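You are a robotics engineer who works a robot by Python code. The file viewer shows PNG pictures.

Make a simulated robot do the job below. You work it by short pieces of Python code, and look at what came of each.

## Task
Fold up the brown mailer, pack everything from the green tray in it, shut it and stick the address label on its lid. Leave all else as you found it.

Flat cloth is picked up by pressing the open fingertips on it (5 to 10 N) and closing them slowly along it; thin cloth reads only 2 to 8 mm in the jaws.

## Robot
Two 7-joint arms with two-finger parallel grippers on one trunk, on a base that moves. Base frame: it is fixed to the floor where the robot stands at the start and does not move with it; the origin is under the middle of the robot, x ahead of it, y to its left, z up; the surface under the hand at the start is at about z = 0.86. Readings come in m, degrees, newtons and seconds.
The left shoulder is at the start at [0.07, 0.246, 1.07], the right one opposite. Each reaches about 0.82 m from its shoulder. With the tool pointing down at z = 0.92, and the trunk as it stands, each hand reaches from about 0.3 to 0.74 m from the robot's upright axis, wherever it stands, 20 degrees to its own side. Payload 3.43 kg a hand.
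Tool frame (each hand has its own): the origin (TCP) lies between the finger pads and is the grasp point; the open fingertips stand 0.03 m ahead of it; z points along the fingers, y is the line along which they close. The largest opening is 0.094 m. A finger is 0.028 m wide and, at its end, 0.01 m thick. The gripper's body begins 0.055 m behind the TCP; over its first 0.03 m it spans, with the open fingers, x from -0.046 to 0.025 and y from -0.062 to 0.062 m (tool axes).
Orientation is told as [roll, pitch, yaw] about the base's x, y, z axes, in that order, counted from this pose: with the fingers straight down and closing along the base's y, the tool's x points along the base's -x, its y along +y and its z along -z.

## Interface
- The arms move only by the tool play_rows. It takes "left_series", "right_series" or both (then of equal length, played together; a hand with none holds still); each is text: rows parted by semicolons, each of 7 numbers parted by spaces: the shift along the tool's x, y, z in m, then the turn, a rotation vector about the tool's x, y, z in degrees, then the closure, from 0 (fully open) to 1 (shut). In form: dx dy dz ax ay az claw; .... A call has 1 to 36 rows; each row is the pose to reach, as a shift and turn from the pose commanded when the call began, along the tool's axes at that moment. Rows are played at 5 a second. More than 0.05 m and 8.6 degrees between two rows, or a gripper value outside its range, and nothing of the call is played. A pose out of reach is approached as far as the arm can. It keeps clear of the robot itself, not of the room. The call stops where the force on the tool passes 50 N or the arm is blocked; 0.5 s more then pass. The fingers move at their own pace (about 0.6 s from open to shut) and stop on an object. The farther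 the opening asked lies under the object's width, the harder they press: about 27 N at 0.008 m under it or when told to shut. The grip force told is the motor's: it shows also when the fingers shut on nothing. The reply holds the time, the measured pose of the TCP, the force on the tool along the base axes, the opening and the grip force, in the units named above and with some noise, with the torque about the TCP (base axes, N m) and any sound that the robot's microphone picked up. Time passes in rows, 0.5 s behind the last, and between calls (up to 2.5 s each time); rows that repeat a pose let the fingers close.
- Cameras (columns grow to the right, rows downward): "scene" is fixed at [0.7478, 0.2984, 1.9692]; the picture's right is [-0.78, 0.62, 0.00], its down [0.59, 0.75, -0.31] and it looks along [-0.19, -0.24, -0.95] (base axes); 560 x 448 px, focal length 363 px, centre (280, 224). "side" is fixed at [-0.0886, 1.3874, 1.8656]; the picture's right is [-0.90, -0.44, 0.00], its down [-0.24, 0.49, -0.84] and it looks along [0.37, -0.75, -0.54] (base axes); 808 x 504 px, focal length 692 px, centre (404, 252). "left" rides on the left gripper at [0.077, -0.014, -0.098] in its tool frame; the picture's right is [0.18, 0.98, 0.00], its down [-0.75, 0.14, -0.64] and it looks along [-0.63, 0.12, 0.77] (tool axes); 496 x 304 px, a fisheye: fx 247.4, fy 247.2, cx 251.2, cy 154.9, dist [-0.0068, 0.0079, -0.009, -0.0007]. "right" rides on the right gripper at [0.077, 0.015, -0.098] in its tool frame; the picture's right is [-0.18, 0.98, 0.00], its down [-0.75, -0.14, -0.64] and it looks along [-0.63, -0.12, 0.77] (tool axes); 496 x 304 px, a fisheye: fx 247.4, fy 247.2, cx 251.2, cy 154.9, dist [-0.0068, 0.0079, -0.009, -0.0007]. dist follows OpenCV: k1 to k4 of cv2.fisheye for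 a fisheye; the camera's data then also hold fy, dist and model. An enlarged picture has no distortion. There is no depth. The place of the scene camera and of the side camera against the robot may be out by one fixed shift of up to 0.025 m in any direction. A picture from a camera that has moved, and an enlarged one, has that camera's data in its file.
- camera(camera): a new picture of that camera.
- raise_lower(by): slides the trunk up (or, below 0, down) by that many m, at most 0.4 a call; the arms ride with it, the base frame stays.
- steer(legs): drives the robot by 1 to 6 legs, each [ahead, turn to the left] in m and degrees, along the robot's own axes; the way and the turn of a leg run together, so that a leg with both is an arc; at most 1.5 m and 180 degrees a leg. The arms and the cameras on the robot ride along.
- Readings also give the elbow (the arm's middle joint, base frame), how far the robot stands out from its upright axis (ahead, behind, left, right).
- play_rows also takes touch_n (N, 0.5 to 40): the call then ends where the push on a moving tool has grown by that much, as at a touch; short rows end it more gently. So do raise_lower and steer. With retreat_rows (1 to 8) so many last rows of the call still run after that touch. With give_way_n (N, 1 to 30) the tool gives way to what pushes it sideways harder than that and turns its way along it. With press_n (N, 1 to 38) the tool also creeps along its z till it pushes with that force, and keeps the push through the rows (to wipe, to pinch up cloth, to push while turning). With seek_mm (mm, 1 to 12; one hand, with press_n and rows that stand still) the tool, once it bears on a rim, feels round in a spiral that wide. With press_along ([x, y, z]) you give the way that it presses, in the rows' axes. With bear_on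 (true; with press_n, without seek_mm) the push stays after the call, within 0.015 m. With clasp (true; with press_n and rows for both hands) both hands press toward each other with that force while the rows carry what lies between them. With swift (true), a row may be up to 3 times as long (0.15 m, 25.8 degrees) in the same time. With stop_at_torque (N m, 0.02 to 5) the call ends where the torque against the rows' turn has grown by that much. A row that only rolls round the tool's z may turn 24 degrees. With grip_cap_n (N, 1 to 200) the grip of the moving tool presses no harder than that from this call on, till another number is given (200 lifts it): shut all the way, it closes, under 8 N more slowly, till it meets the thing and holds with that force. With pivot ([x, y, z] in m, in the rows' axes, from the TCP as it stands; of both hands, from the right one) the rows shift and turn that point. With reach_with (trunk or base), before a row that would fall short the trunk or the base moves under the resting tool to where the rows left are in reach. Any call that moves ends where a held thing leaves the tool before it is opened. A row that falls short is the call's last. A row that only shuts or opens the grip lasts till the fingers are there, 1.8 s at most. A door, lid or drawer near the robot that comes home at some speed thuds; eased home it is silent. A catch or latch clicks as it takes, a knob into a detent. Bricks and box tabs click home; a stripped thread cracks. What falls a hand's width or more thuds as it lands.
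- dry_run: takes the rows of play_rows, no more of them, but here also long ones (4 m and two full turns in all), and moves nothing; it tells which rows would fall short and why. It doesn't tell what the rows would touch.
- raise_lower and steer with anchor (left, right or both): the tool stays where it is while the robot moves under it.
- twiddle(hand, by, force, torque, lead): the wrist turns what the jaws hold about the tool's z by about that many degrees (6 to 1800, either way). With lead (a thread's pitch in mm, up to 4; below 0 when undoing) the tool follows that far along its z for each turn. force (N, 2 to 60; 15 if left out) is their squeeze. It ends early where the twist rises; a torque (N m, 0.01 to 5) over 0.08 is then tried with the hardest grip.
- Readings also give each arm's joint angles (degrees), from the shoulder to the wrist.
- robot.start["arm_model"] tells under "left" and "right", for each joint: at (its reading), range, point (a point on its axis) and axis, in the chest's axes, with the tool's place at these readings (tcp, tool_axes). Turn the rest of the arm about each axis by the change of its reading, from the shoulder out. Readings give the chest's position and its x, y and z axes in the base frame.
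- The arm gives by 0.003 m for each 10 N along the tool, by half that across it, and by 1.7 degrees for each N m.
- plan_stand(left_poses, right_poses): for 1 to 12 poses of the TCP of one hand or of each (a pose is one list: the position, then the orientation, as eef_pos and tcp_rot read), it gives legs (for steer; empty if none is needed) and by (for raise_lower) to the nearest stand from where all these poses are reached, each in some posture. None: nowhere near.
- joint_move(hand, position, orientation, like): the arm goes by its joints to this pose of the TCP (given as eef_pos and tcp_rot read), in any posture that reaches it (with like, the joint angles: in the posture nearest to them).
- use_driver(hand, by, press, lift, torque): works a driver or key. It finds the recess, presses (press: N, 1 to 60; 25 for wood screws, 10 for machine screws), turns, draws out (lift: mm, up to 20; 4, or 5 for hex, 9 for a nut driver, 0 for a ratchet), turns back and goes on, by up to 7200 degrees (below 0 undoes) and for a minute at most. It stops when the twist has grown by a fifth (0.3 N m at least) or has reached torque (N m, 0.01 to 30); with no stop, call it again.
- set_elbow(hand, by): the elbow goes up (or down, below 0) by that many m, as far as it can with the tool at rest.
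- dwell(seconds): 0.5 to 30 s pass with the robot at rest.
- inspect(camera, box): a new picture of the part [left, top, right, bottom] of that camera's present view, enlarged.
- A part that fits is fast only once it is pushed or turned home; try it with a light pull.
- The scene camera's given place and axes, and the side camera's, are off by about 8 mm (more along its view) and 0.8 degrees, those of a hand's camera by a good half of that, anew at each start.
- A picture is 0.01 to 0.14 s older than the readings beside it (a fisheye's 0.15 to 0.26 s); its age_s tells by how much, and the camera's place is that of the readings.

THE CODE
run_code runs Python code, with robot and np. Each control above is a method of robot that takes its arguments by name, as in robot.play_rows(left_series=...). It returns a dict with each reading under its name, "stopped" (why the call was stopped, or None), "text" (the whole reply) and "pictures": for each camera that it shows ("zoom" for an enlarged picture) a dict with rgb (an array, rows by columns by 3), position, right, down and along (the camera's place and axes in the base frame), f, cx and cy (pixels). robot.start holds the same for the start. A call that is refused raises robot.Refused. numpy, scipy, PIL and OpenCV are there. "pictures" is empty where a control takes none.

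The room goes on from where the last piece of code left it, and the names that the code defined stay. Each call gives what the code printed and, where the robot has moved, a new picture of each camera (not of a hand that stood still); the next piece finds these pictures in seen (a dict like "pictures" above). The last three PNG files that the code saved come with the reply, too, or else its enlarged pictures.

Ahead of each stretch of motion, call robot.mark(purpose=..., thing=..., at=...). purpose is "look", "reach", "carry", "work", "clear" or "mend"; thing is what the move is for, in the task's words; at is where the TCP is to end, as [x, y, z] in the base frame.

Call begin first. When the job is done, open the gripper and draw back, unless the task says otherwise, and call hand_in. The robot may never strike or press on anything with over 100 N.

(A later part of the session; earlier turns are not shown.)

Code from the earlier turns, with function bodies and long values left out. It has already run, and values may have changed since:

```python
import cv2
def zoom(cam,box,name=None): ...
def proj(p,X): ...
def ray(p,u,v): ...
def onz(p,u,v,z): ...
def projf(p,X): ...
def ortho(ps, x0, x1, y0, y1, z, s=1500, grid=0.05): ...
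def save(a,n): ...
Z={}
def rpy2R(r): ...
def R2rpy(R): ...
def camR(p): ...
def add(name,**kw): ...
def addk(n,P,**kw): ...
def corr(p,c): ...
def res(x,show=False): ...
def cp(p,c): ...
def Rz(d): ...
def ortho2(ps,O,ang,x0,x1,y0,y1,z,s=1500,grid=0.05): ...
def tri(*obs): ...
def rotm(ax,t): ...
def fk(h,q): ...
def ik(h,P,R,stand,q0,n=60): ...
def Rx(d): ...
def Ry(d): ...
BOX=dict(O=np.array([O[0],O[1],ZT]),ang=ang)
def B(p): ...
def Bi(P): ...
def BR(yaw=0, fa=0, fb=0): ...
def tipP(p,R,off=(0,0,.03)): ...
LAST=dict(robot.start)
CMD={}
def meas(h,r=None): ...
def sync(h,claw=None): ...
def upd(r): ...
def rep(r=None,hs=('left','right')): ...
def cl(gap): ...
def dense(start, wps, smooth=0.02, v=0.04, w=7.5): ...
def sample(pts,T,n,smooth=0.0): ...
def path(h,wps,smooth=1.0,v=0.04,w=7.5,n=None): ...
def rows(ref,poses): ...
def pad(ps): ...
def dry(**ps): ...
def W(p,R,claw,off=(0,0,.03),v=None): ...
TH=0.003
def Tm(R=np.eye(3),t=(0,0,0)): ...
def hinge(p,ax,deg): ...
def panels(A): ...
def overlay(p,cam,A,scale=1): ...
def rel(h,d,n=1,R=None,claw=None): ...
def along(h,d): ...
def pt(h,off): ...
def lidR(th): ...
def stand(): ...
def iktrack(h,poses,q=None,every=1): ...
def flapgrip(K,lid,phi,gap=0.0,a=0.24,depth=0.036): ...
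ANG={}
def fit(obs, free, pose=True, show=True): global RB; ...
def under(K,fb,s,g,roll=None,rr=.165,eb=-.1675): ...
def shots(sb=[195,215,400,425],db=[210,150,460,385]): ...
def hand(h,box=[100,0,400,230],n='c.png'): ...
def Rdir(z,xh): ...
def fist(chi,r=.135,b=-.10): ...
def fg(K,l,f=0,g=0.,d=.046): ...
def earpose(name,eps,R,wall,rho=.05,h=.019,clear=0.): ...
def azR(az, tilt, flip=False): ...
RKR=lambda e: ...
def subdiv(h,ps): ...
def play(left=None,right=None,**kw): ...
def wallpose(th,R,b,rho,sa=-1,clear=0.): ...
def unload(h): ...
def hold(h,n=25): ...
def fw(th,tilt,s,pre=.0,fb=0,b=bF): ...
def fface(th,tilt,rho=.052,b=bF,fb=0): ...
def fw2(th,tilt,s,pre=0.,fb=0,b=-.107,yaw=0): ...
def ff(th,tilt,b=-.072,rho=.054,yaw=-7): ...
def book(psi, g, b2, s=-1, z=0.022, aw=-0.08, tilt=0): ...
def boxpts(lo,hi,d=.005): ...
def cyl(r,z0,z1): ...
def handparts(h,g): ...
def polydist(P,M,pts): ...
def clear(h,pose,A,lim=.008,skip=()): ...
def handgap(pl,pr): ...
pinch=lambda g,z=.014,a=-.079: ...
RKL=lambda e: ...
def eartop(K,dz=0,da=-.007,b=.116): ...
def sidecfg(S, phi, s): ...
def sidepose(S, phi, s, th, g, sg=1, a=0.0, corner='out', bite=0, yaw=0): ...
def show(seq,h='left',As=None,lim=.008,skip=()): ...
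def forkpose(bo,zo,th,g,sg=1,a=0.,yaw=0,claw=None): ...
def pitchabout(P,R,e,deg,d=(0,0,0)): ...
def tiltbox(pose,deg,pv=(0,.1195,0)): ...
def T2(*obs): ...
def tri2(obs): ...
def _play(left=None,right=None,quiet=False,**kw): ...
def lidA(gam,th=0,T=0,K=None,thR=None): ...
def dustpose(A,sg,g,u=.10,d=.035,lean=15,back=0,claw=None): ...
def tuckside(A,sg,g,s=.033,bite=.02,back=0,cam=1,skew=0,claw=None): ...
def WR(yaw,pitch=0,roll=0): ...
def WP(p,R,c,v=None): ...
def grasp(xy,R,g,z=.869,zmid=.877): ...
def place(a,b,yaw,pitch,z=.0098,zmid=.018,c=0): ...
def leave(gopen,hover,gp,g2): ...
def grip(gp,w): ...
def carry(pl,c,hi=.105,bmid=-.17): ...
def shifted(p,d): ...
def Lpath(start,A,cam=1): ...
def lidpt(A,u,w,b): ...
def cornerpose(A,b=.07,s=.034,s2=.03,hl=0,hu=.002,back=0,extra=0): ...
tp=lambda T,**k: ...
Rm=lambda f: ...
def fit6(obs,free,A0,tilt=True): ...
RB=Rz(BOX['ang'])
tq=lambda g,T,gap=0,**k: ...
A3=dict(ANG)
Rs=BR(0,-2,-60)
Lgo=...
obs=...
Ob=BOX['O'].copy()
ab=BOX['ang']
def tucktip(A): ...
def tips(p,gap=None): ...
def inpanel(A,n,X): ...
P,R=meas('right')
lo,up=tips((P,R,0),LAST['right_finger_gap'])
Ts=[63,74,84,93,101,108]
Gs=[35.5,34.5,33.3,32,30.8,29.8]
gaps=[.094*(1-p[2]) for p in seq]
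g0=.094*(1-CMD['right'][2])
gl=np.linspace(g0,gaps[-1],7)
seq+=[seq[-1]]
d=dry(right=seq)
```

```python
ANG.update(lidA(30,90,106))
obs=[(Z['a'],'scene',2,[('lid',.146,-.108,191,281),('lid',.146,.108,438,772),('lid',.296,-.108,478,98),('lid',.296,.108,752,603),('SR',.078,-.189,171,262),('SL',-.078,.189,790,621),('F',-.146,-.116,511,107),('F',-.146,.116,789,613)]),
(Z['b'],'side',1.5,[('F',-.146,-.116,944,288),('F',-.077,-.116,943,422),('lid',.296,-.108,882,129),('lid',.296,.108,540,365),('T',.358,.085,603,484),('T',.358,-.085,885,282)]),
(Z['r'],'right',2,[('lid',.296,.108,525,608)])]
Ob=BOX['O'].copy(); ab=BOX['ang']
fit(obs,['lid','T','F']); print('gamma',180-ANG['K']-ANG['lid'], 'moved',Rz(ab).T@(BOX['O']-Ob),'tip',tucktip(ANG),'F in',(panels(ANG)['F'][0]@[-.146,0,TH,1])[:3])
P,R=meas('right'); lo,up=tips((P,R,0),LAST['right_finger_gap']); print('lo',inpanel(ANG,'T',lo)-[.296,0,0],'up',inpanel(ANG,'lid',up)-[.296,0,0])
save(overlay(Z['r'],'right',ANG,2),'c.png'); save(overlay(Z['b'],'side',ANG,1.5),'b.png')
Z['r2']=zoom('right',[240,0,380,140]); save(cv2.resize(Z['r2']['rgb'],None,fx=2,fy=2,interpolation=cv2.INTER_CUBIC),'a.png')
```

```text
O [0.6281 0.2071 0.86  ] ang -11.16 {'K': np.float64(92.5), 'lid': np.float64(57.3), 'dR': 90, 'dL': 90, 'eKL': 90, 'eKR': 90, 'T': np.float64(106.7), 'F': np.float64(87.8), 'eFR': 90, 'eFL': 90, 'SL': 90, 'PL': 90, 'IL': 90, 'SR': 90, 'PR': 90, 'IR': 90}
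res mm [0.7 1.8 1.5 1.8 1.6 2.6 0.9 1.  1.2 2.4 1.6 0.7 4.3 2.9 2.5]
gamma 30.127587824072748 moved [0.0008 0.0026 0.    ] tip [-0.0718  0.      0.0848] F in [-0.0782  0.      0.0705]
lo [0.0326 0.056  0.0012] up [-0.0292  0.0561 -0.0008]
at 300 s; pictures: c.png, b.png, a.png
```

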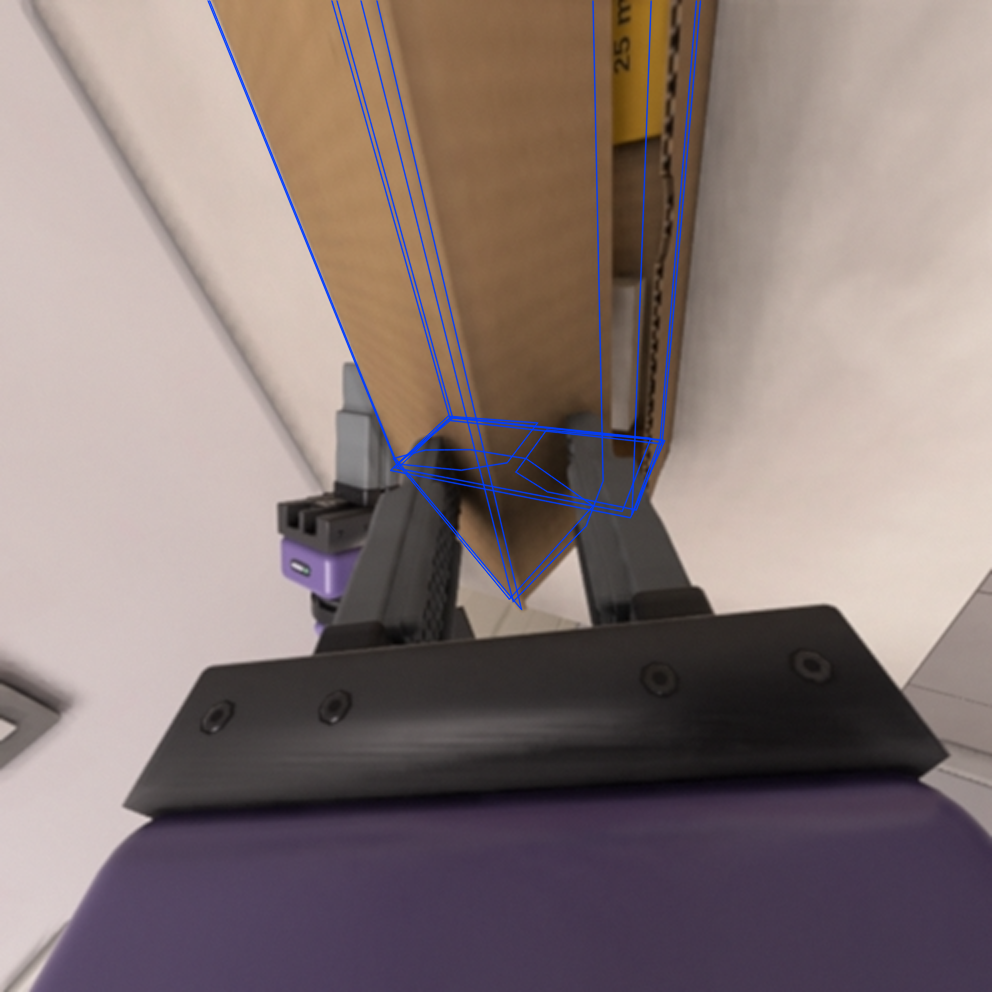

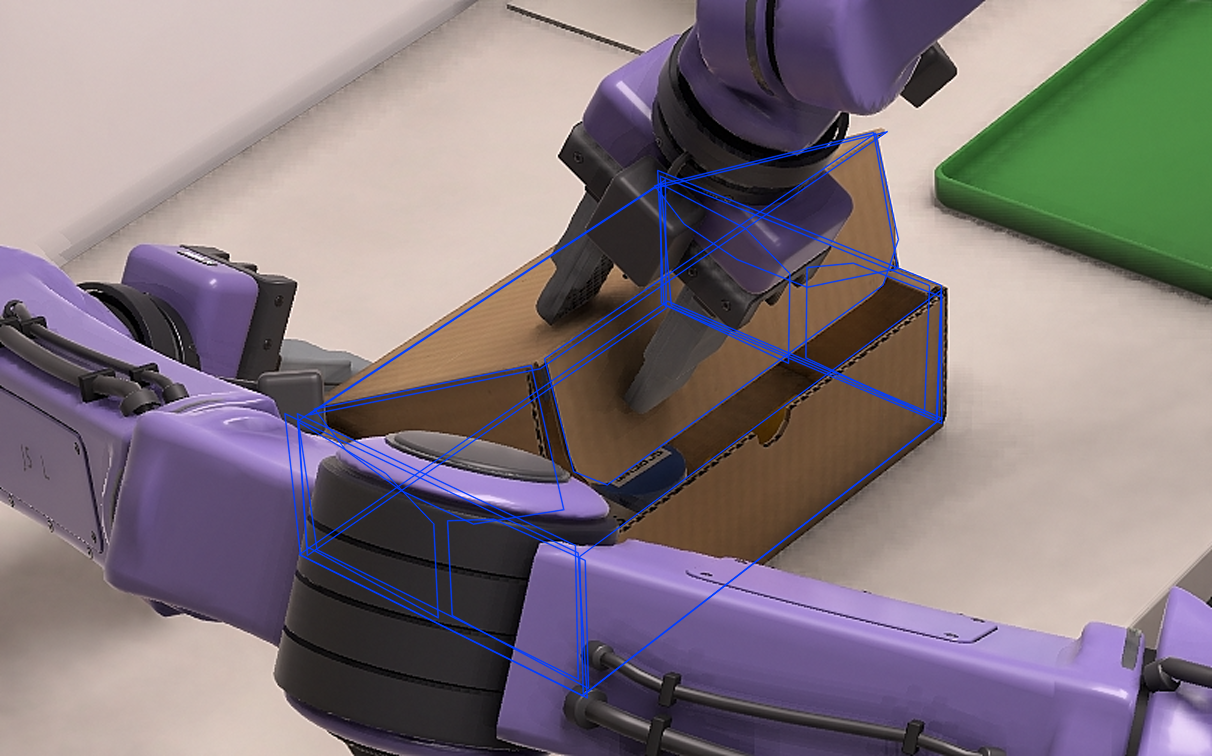

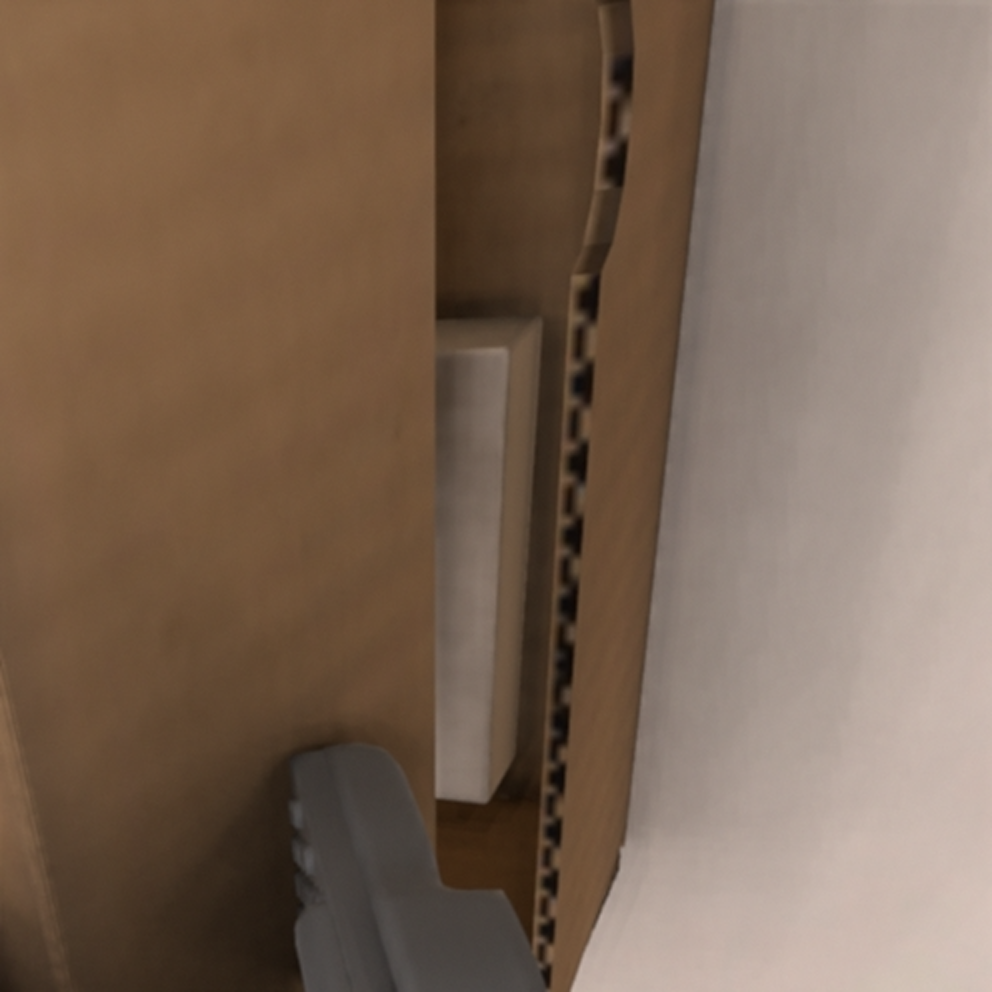

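```python
H=B((panels(ANG)['lid'][0]@[.146,0,TH/2,1])[:3]); print(Bi(H))
def abouthinge(p,deg,d=(0,0,0)):
    Q=RB@Ry(-deg)@RB.T; return (H+Q@(p[0]-H)+RB@np.array(d),Q@p[1],p[2])
p0=CMD['right']
seq=[abouthinge(p0,x,(.0008*min(1,x/3),0,0)) for x in (1.5,3.3,5.1,6.9,8.7,10.2,11)]
for p in seq: print(np.round(tips(p),4).tolist())
assert tips(seq[-1])[0][2]<0.095
d=dry(right=seq)
if 'every row' in d['text']:
    robot.mark(purpose='work',thing='lid of the brown mailer',at=list(map(float,seq[-1][0])))
    r=play(right=seq); rep(r)
    shots([255,220,385,350],[280,205,425,335]); hand('right',[60,0,440,300])
```

```text
[ 0.074  -0.      0.0704]
[[-0.0621, 0.0554, 0.1082], [-0.0289, 0.0554, 0.1278]]
[[-0.0629, 0.0554, 0.1039], [-0.0303, 0.0554, 0.1245]]
[[-0.0638, 0.0554, 0.0996], [-0.0319, 0.0554, 0.1212]]
[[-0.0647, 0.0554, 0.0952], [-0.0335, 0.0554, 0.1178]]
[[-0.0654, 0.0554, 0.0908], [-0.0349, 0.0554, 0.1144]]
[[-0.0659, 0.0554, 0.0872], [-0.036, 0.0554, 0.1115]]
[[-0.0661, 0.0554, 0.0852], [-0.0366, 0.0554, 0.11]]
dry n 7 every row is in reach
t 301.7 stopped None
  right tcp [0.5682 0.2756 0.981 ] tip(box) [-0.0527  0.0556  0.0981] F(box) [-4.4  1.6  3. ] gap 0.0389 grip 3.0 q [146  -8  54 102 -62 -60  27]
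  > right joints allow a turn about the tool's z of: [60.0, -210.0]
  > stops so far: 1, the hardest at 51 N
t 301.7 stopped None
  left tcp [0.7339 0.2704 0.924 ] tip(box) [0.091  0.0565 0.0491] F(box) [2.6 0.6 0.3] gap 0.0 grip 20.9 q [101  26  55  53  23 -79  18]
  right tcp [0.5682 0.2756 0.981 ] tip(box) [-0.0527  0.0556  0.0981] F(box) [-4.4  1.6  3. ] gap 0.0389 grip 3.0 q [146  -8  54 102 -62 -60  27]
  > right joints allow a turn about the tool's z of: [60.0, -210.0]
  > stops so far: 1, the hardest at 51 N
at 302 s; pictures: scene, right, side, a.png, b.png, c.png
```

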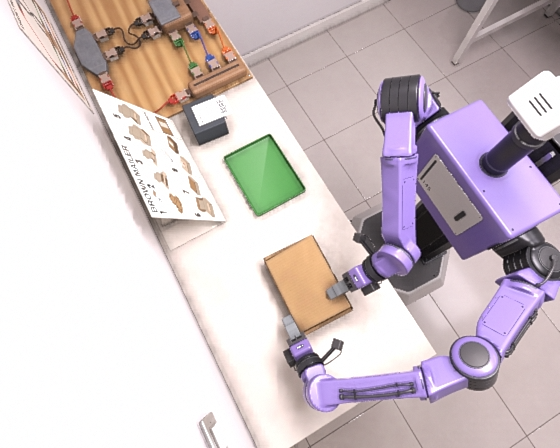

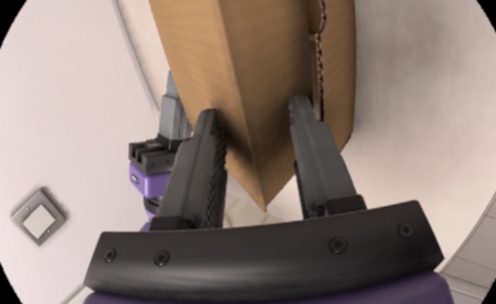

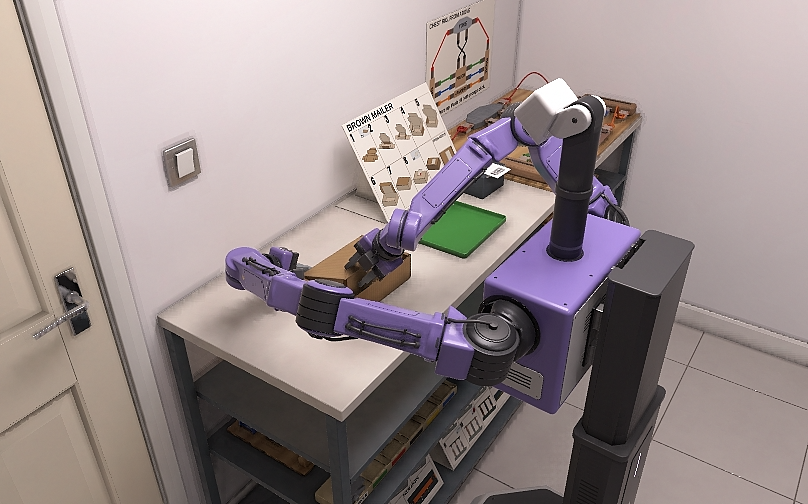

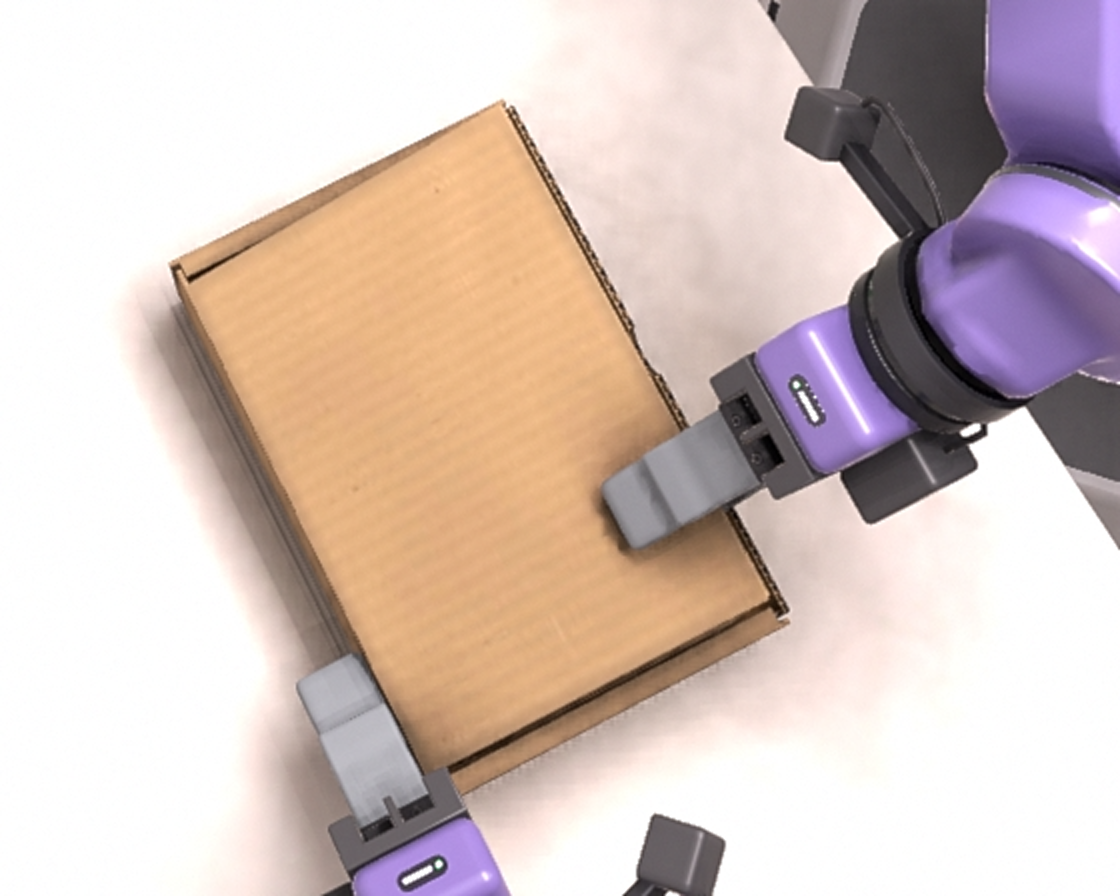

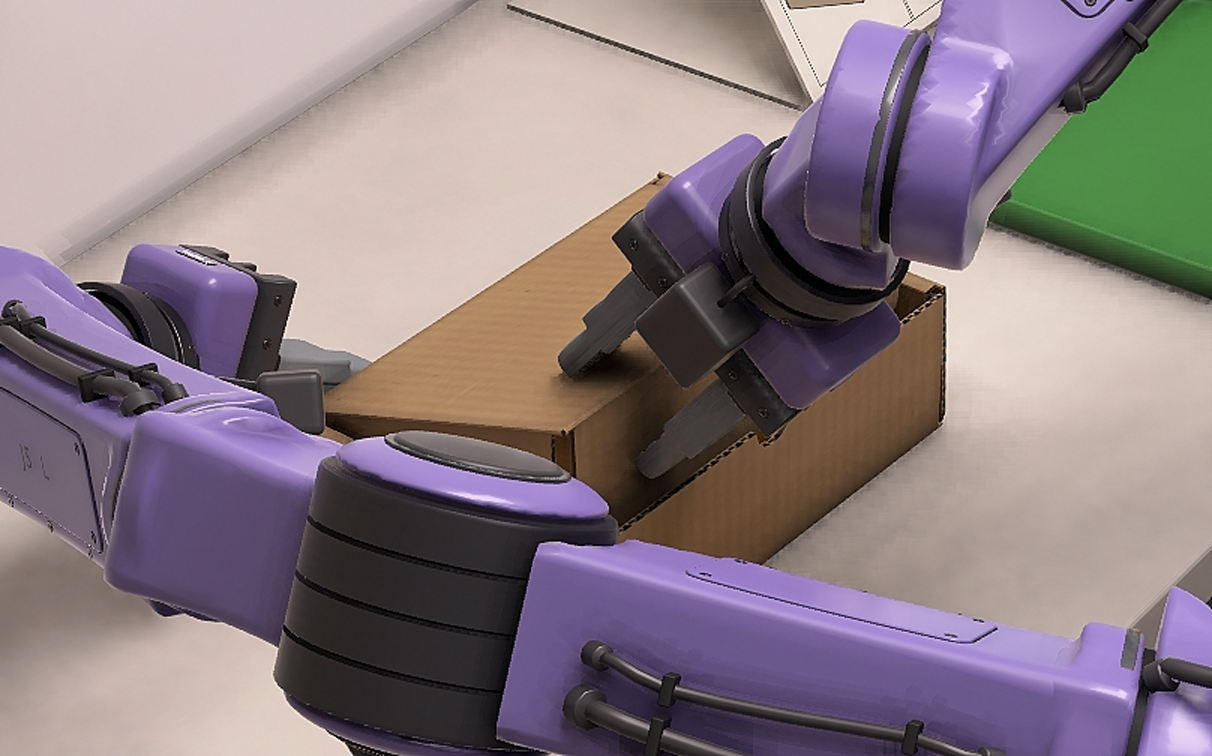

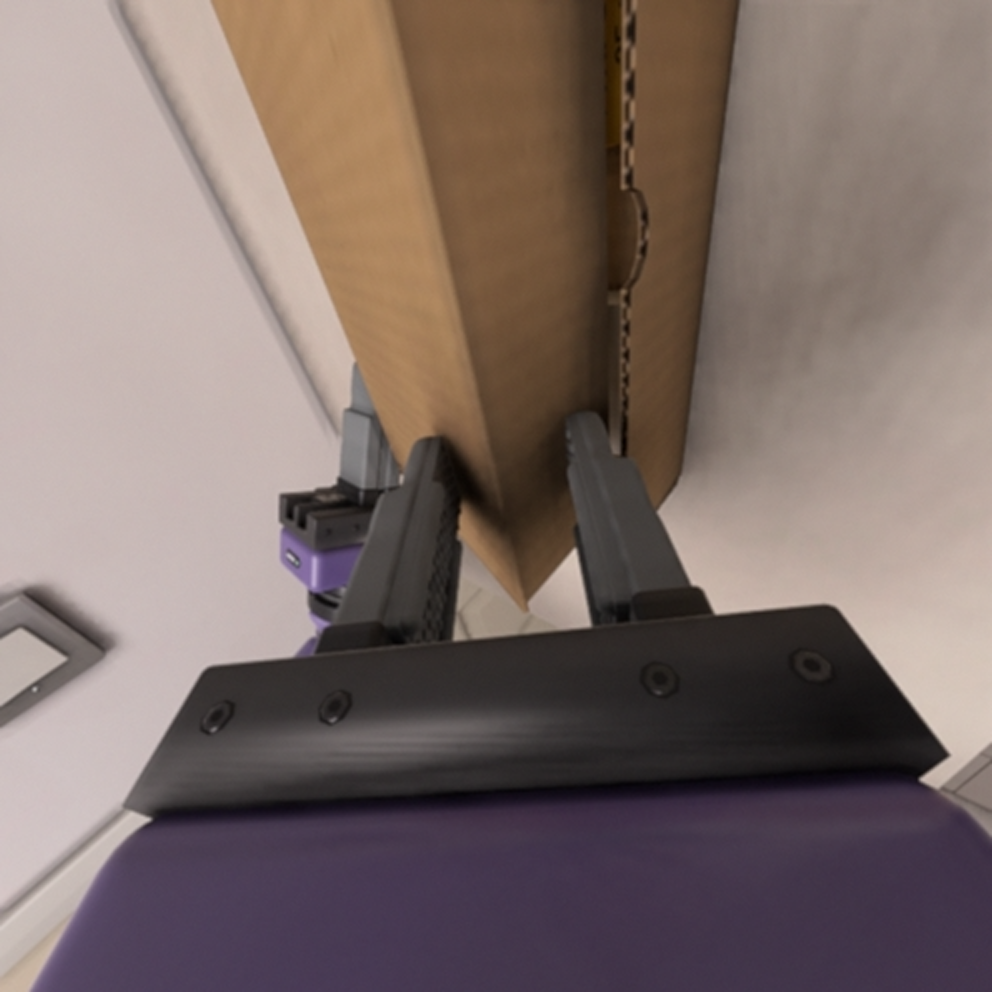

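```python
def uppose(g,phi,gap,b=.0555,s2=.029,dz=0):
    A=lidA(g,90,95); up=(panels(A)['lid'][0]@[.296-s2,b,0,1])[:3]+[0,0,dz]
    f=np.radians(phi); z=np.array([np.cos(f),0,-np.sin(f)]); x=np.array([0,-1.,0]); y=np.cross(z,x)
    return (B(up+y*gap/2-z*.03),RB@np.stack([x,y,z],1),cl(gap))
zc=RB.T@CMD['right'][1][:,2]; print('phi now',np.degrees(np.arctan2(-zc[2],zc[0])), np.round(tips(CMD['right']),4), np.round(tips(uppose(19,50,.0386)),4))
sp=[(18.6,57,.044,-.001),(17.8,64,.050,-.001),(16.5,71,.056,-.001),(14,75,.060,-.001),(10.5,76,.060,-.001),(7,76,.060,-.0015),(4,76,.060,-.002),(1.8,76,.060,-.002),(0,76,.060,-.002),(-1.2,76,.060,-.002),(-1.2,76,.060,-.002)]
seq=[uppose(g,f,gp,dz=dz) for g,f,gp,dz in sp]
for p,s in zip(seq,sp): print(np.round(tips(p),4).tolist(),clear('right',p,lidA(s[0],90,95),.008,('lid',)))
d=dry(right=seq)
if 'every row' in d['text']:
    robot.mark(purpose='work',thing='lid of the brown mailer',at=list(map(float,seq[-1][0])))
    r=play(right=seq); rep(r)
    shots([255,220,385,350],[280,205,425,335]); hand('right',[60,0,440,300])
```

```text
phi now 49.98632278242573 [[-0.0661  0.0554  0.0852]
 [-0.0366  0.0554  0.11  ]] [[-0.0695  0.0555  0.0864]
 [-0.04    0.0555  0.1112]]
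[[-0.0772, 0.0555, 0.0855], [-0.0403, 0.0555, 0.1094]] tip+/T 0
[[-0.0857, 0.0555, 0.0859], [-0.0408, 0.0555, 0.1078]] 
[[-0.0946, 0.0555, 0.087], [-0.0416, 0.0555, 0.1052]] 
[[-0.101, 0.0555, 0.0846], [-0.0431, 0.0555, 0.1002]] 
[[-0.103, 0.0555, 0.0784], [-0.0447, 0.0555, 0.093]] 
[[-0.1042, 0.0555, 0.0707], [-0.046, 0.0555, 0.0852]] 
[[-0.1049, 0.0555, 0.0639], [-0.0466, 0.0555, 0.0784]] 
[[-0.1052, 0.0555, 0.0592], [-0.0469, 0.0555, 0.0737]] 
[[-0.1053, 0.0555, 0.0554], [-0.047, 0.0555, 0.0699]] 
[[-0.1053, 0.0555, 0.0529], [-0.0471, 0.0555, 0.0674]] 
[[-0.1053, 0.0555, 0.0529], [-0.0471, 0.0555, 0.0674]] 
dry n 11 every row is in reach
t 304.0 stopped None
  right tcp [0.5572 0.2778 0.9492] tip(box) [-0.0758  0.0556  0.0601] F(box) [ 0.1 -0.4  3.6] gap 0.0603 grip 0.6 q [132  -3  59  89 -38 -73   7]
  > right joints allow a turn about the tool's z of: [90.0, -210.0]
  > stops so far: 1, the hardest at 51 N
t 304.0 stopped None
  left tcp [0.7337 0.2701 0.9237] tip(box) [0.091  0.0562 0.0488] F(box) [-0.8  0.1  0.4] gap 0.0 grip 20.8 q [101  26  55  53  23 -78  18]
  right tcp [0.5572 0.2778 0.9492] tip(box) [-0.0758  0.0556  0.0601] F(box) [ 0.1 -0.4  3.6] gap 0.0603 grip 0.6 q [132  -3  59  89 -38 -73   7]
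  > right joints allow a turn about the tool's z of: [90.0, -210.0]
  > stops so far: 1, the hardest at 51 N
at 304 s; pictures: scene, right, side, a.png, b.png, c.png
```

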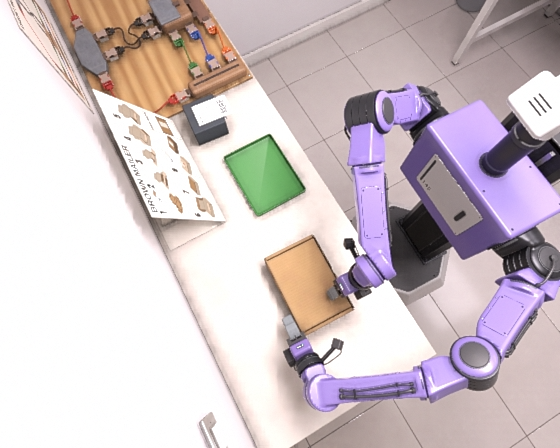

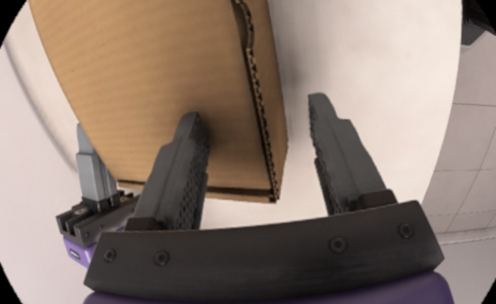

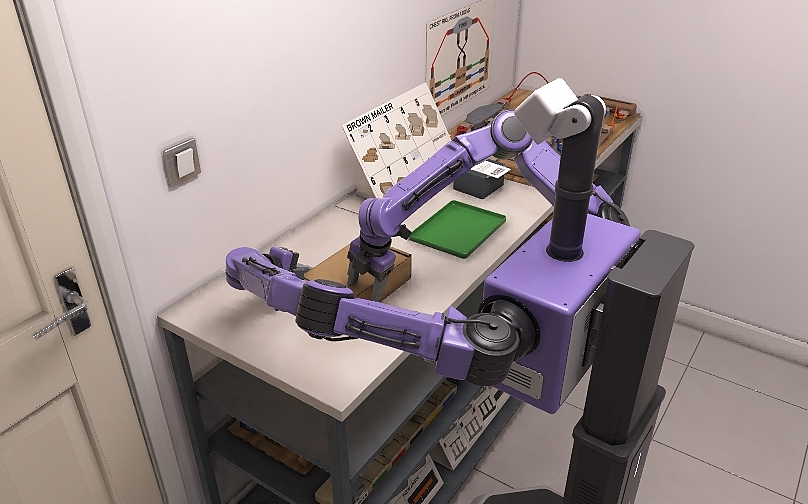

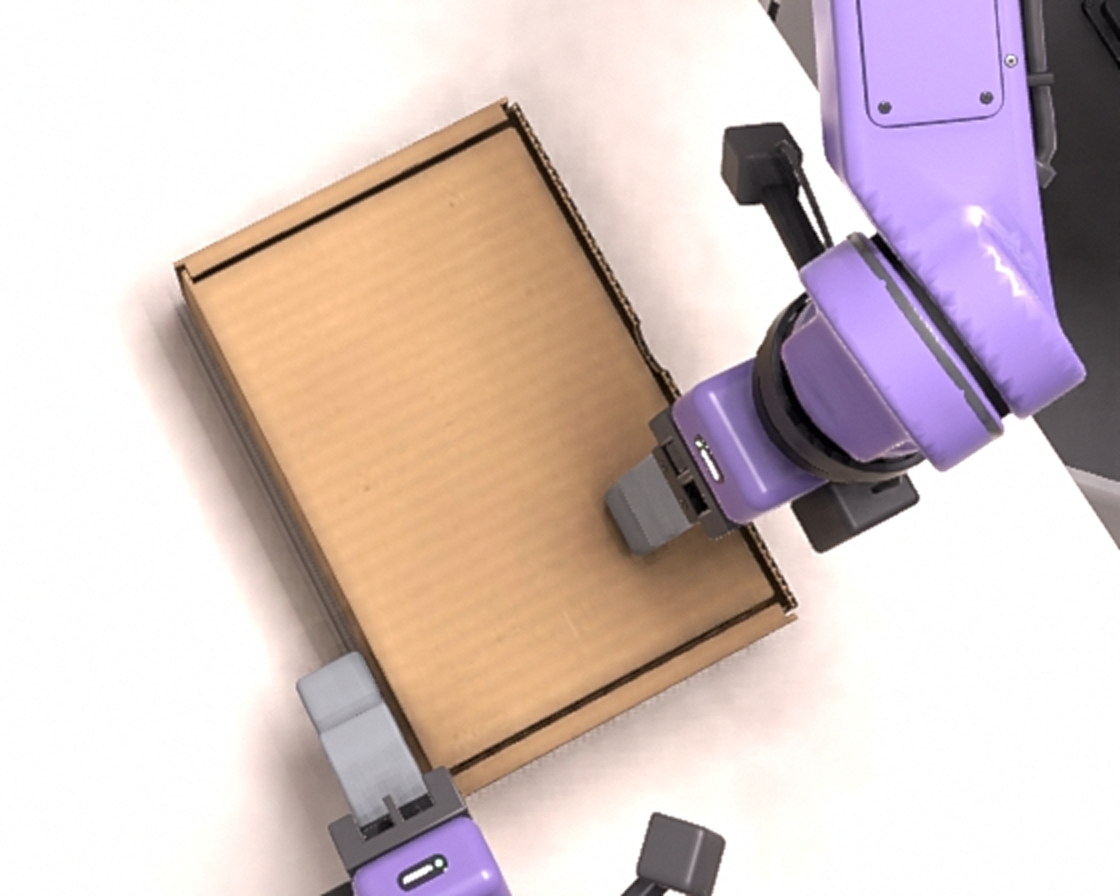

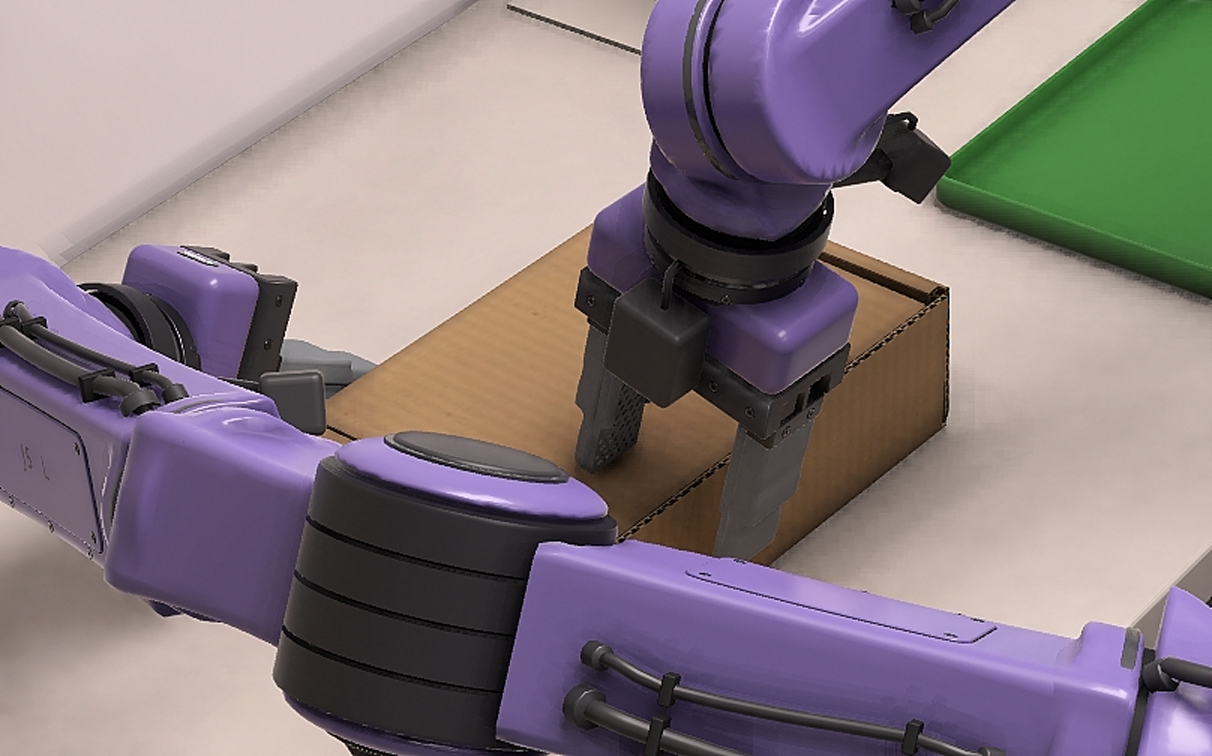

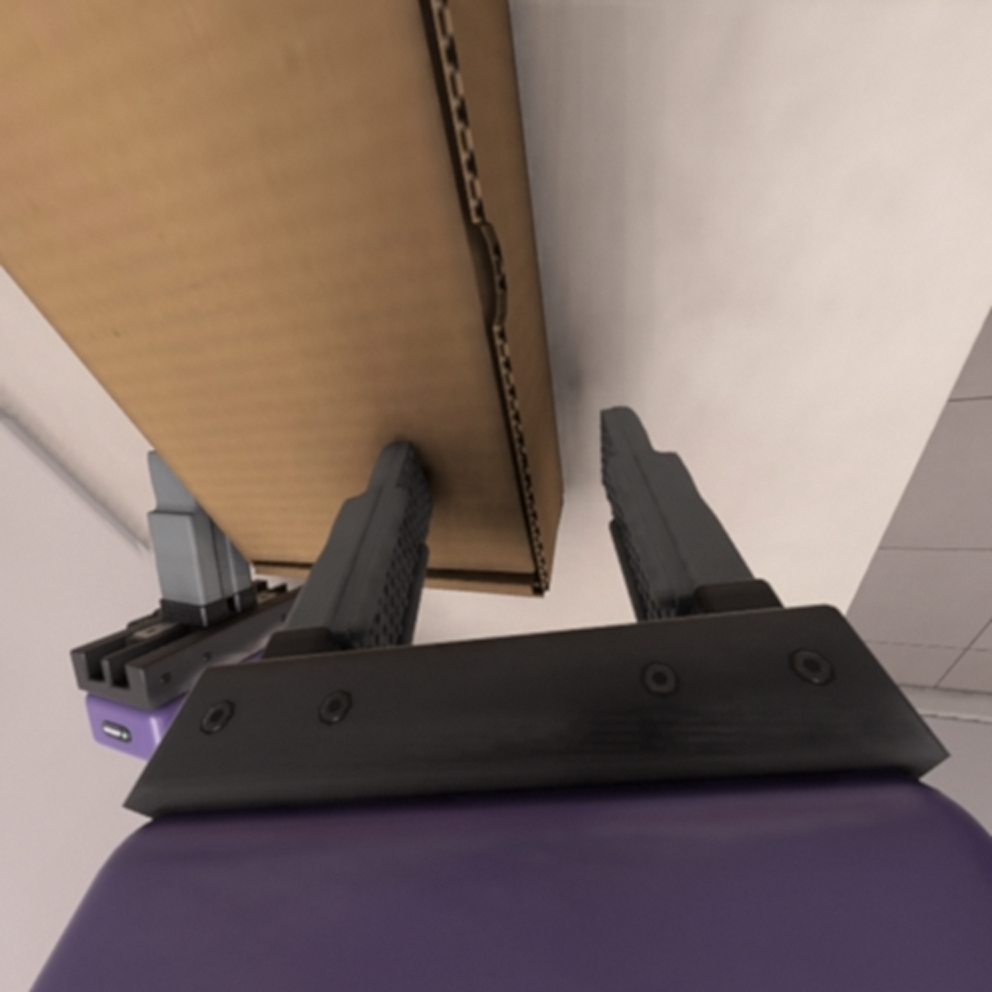

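```python
Z['s1']=zoom('scene',[170,80,250,150]); Z['s2']=zoom('side',[445,145,525,205]); Z['s3']=zoom('side',[365,135,465,215])
for k,n,f in (('s1','a.png',2),('s2','b.png',1.5),('s3','c.png',1.5)): save(cv2.resize(Z[k]['rgb'],None,fx=f,fy=f,interpolation=cv2.INTER_CUBIC),n)
```

```text
at 304 s; pictures: a.png, b.png, c.png
```

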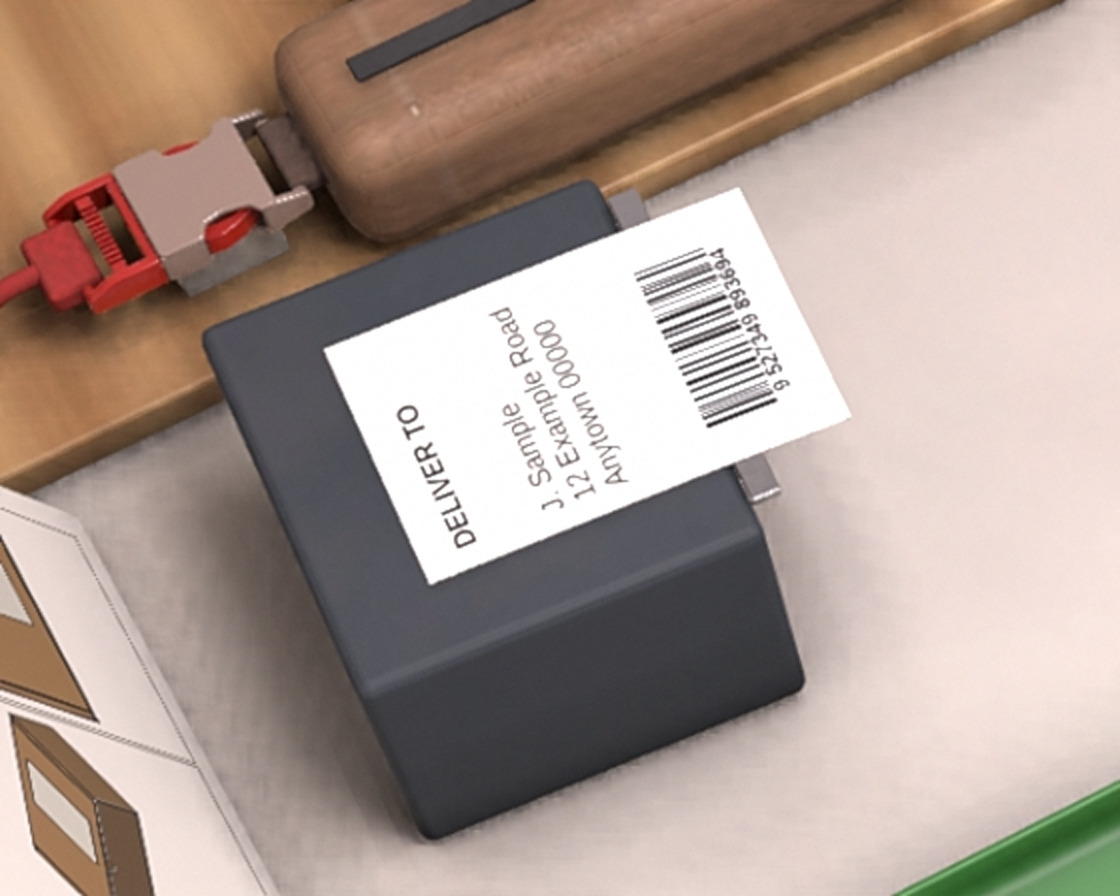

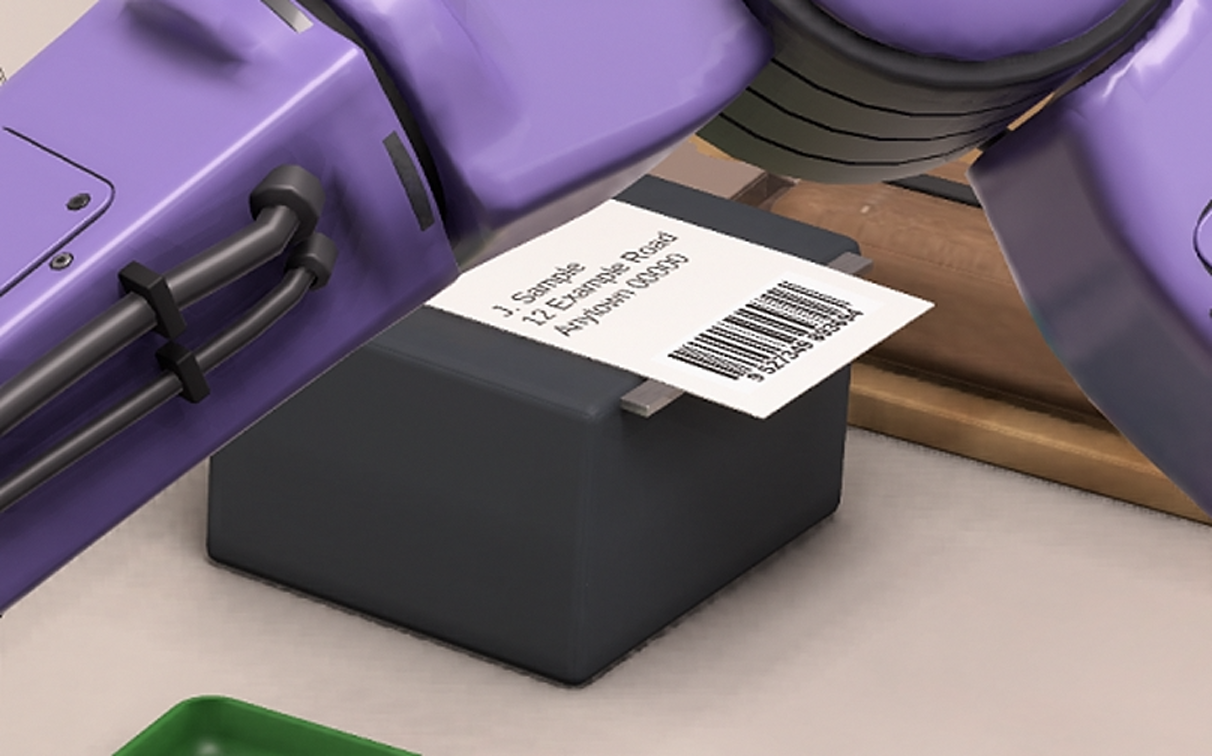

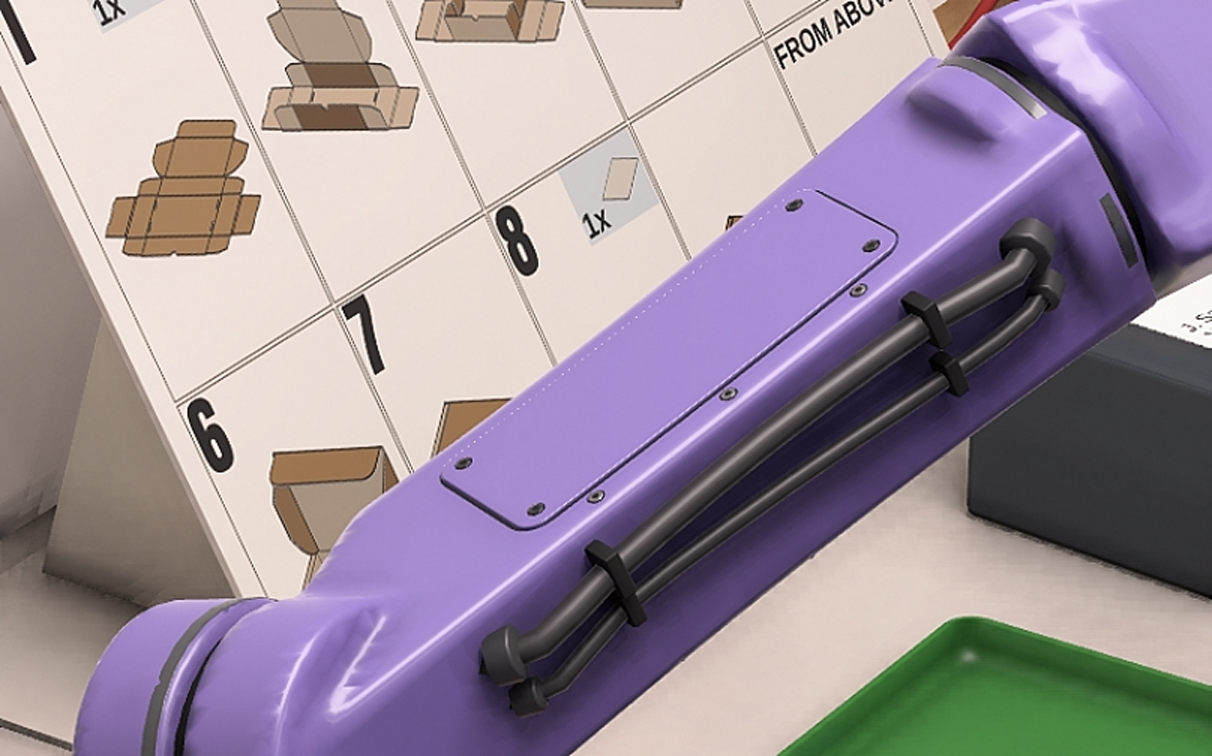

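```python
q1=cp(Z['s1'],'scene'); q2=cp(Z['s2'],'side')
def T2(a,b): return tri2([(q1,(a[0]+.5)/2,(a[1]+.5)/2),(q2,(b[0]+.5)/1.5,(b[1]+.5)/1.5)])
pts={'NL':((851,415),(763,418)),'NR':((738,187),(935,303)),'barL':((779,487),(646,407)),'barR':((638,190),(872,262)),'blkNL_bot':((803,686),(580,686)),'blkFL_bot':((428,838),(208,557))}
for k,(a,b) in pts.items(): print(k,*T2(a,b))
for z in (.930,.933,.936):
    C=np.array([onz(q1,(u+.5)/2,(v+.5)/2,z) for u,v in [(325,349),(429,584),(851,415),(738,187)]])
    print(z,C.round(4).tolist(),[round(np.linalg.norm(C[i]-C[(i+1)%4]),4) for i in range(4)],np.degrees(np.arctan2(*(C[0]+C[1]-C[2]-C[3])[1::-1])))
ql=cp(Z['lab'],'right')
print(tri2([(q1,851/2,415/2),(q2,763/1.5,418/1.5),(ql,380/2,413/2)]))
print(tri2([(q1,429/2,584/2),(ql,756/2,660/2)]),tri2([(q1,325/2,349/2),(ql,472/2,665/2)]))
print(stand(), LAST['right_joint angles'], [ (j['range']) for j in robot.start['arm_model']['right']['joints']] if 'joints' in robot.start['arm_model']['right'] else robot.start['arm_model']['right'].keys())
```

```text
NL [ 0.4728 -0.3718  0.9322] [np.float64(0.5), np.float64(0.5)]
NR [ 0.4559 -0.4461  0.9323] [np.float64(0.2), np.float64(0.2)]
barL [ 0.4994 -0.3658  0.9322] [np.float64(0.6), np.float64(0.6)]
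barR [ 0.4768 -0.4615  0.9321] [np.float64(0.3), np.float64(0.3)]
blkNL_bot [ 0.5099 -0.3601  0.8579] [np.float64(0.0), np.float64(0.0)]
blkFL_bot [ 0.6149 -0.3837  0.8581] [np.float64(0.6), np.float64(0.6)]
0.93 [[0.5664, -0.4737, 0.93], [0.5839, -0.3994, 0.93], [0.4717, -0.3737, 0.93], [0.4551, -0.4479, 0.93]] [np.float64(0.0763), np.float64(0.1151), np.float64(0.0761), np.float64(0.1143)] -12.990232255416911
0.933 [[0.567, -0.4715, 0.933], [0.5844, -0.3974, 0.933], [0.4726, -0.3717, 0.933], [0.456, -0.4458, 0.933]] [np.float64(0.0761), np.float64(0.1147), np.float64(0.0759), np.float64(0.114)] -12.990232255416952
0.936 [[0.5676, -0.4692, 0.936], [0.5849, -0.3954, 0.936], [0.4734, -0.3697, 0.936], [0.4569, -0.4436, 0.936]] [np.float64(0.0758), np.float64(0.1144), np.float64(0.0757), np.float64(0.1136)] -12.990232255416895
(array([ 0.4729, -0.3713,  0.9336]), [np.float64(0.2), np.float64(1.3), np.float64(1.1)])
(array([ 0.5843, -0.3969,  0.9353]), [np.float64(0.9), np.float64(0.9)]) (array([ 0.5669, -0.4705,  0.9356]), [np.float64(0.8), np.float64(0.8)])
(0.0773, 0.2827, np.float64(-10.30535892129147), 1.0705) [131.7, -3.2, 58.7, 89.0, -37.7, -72.8, 7.0] dict_keys(['at', 'range', 'point', 'axis', 'slides', 'tcp', 'tool_axes'])
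at 304 s; pictures: none, as the robot has not moved
```

```python
Z['s4']=zoom('scene',[170,45,300,165]); Z['s5']=zoom('side',[445,125,605,235])
for k,n,f in (('s4','a.png',2),('s5','b.png',1.5)): save(cv2.resize(Z[k]['rgb'],None,fx=f,fy=f,interpolation=cv2.INTER_CUBIC),n)
print(robot.start['arm_model']['right']['range'])
```

```text
[[-66.0, 170.0], [-23.0, 147.0], [-147.0, 147.0], [2.0, 144.0], [-164.0, 164.0], [-164.0, 164.0], [-172.0, 172.0]]
at 304 s; pictures: a.png, b.png
```

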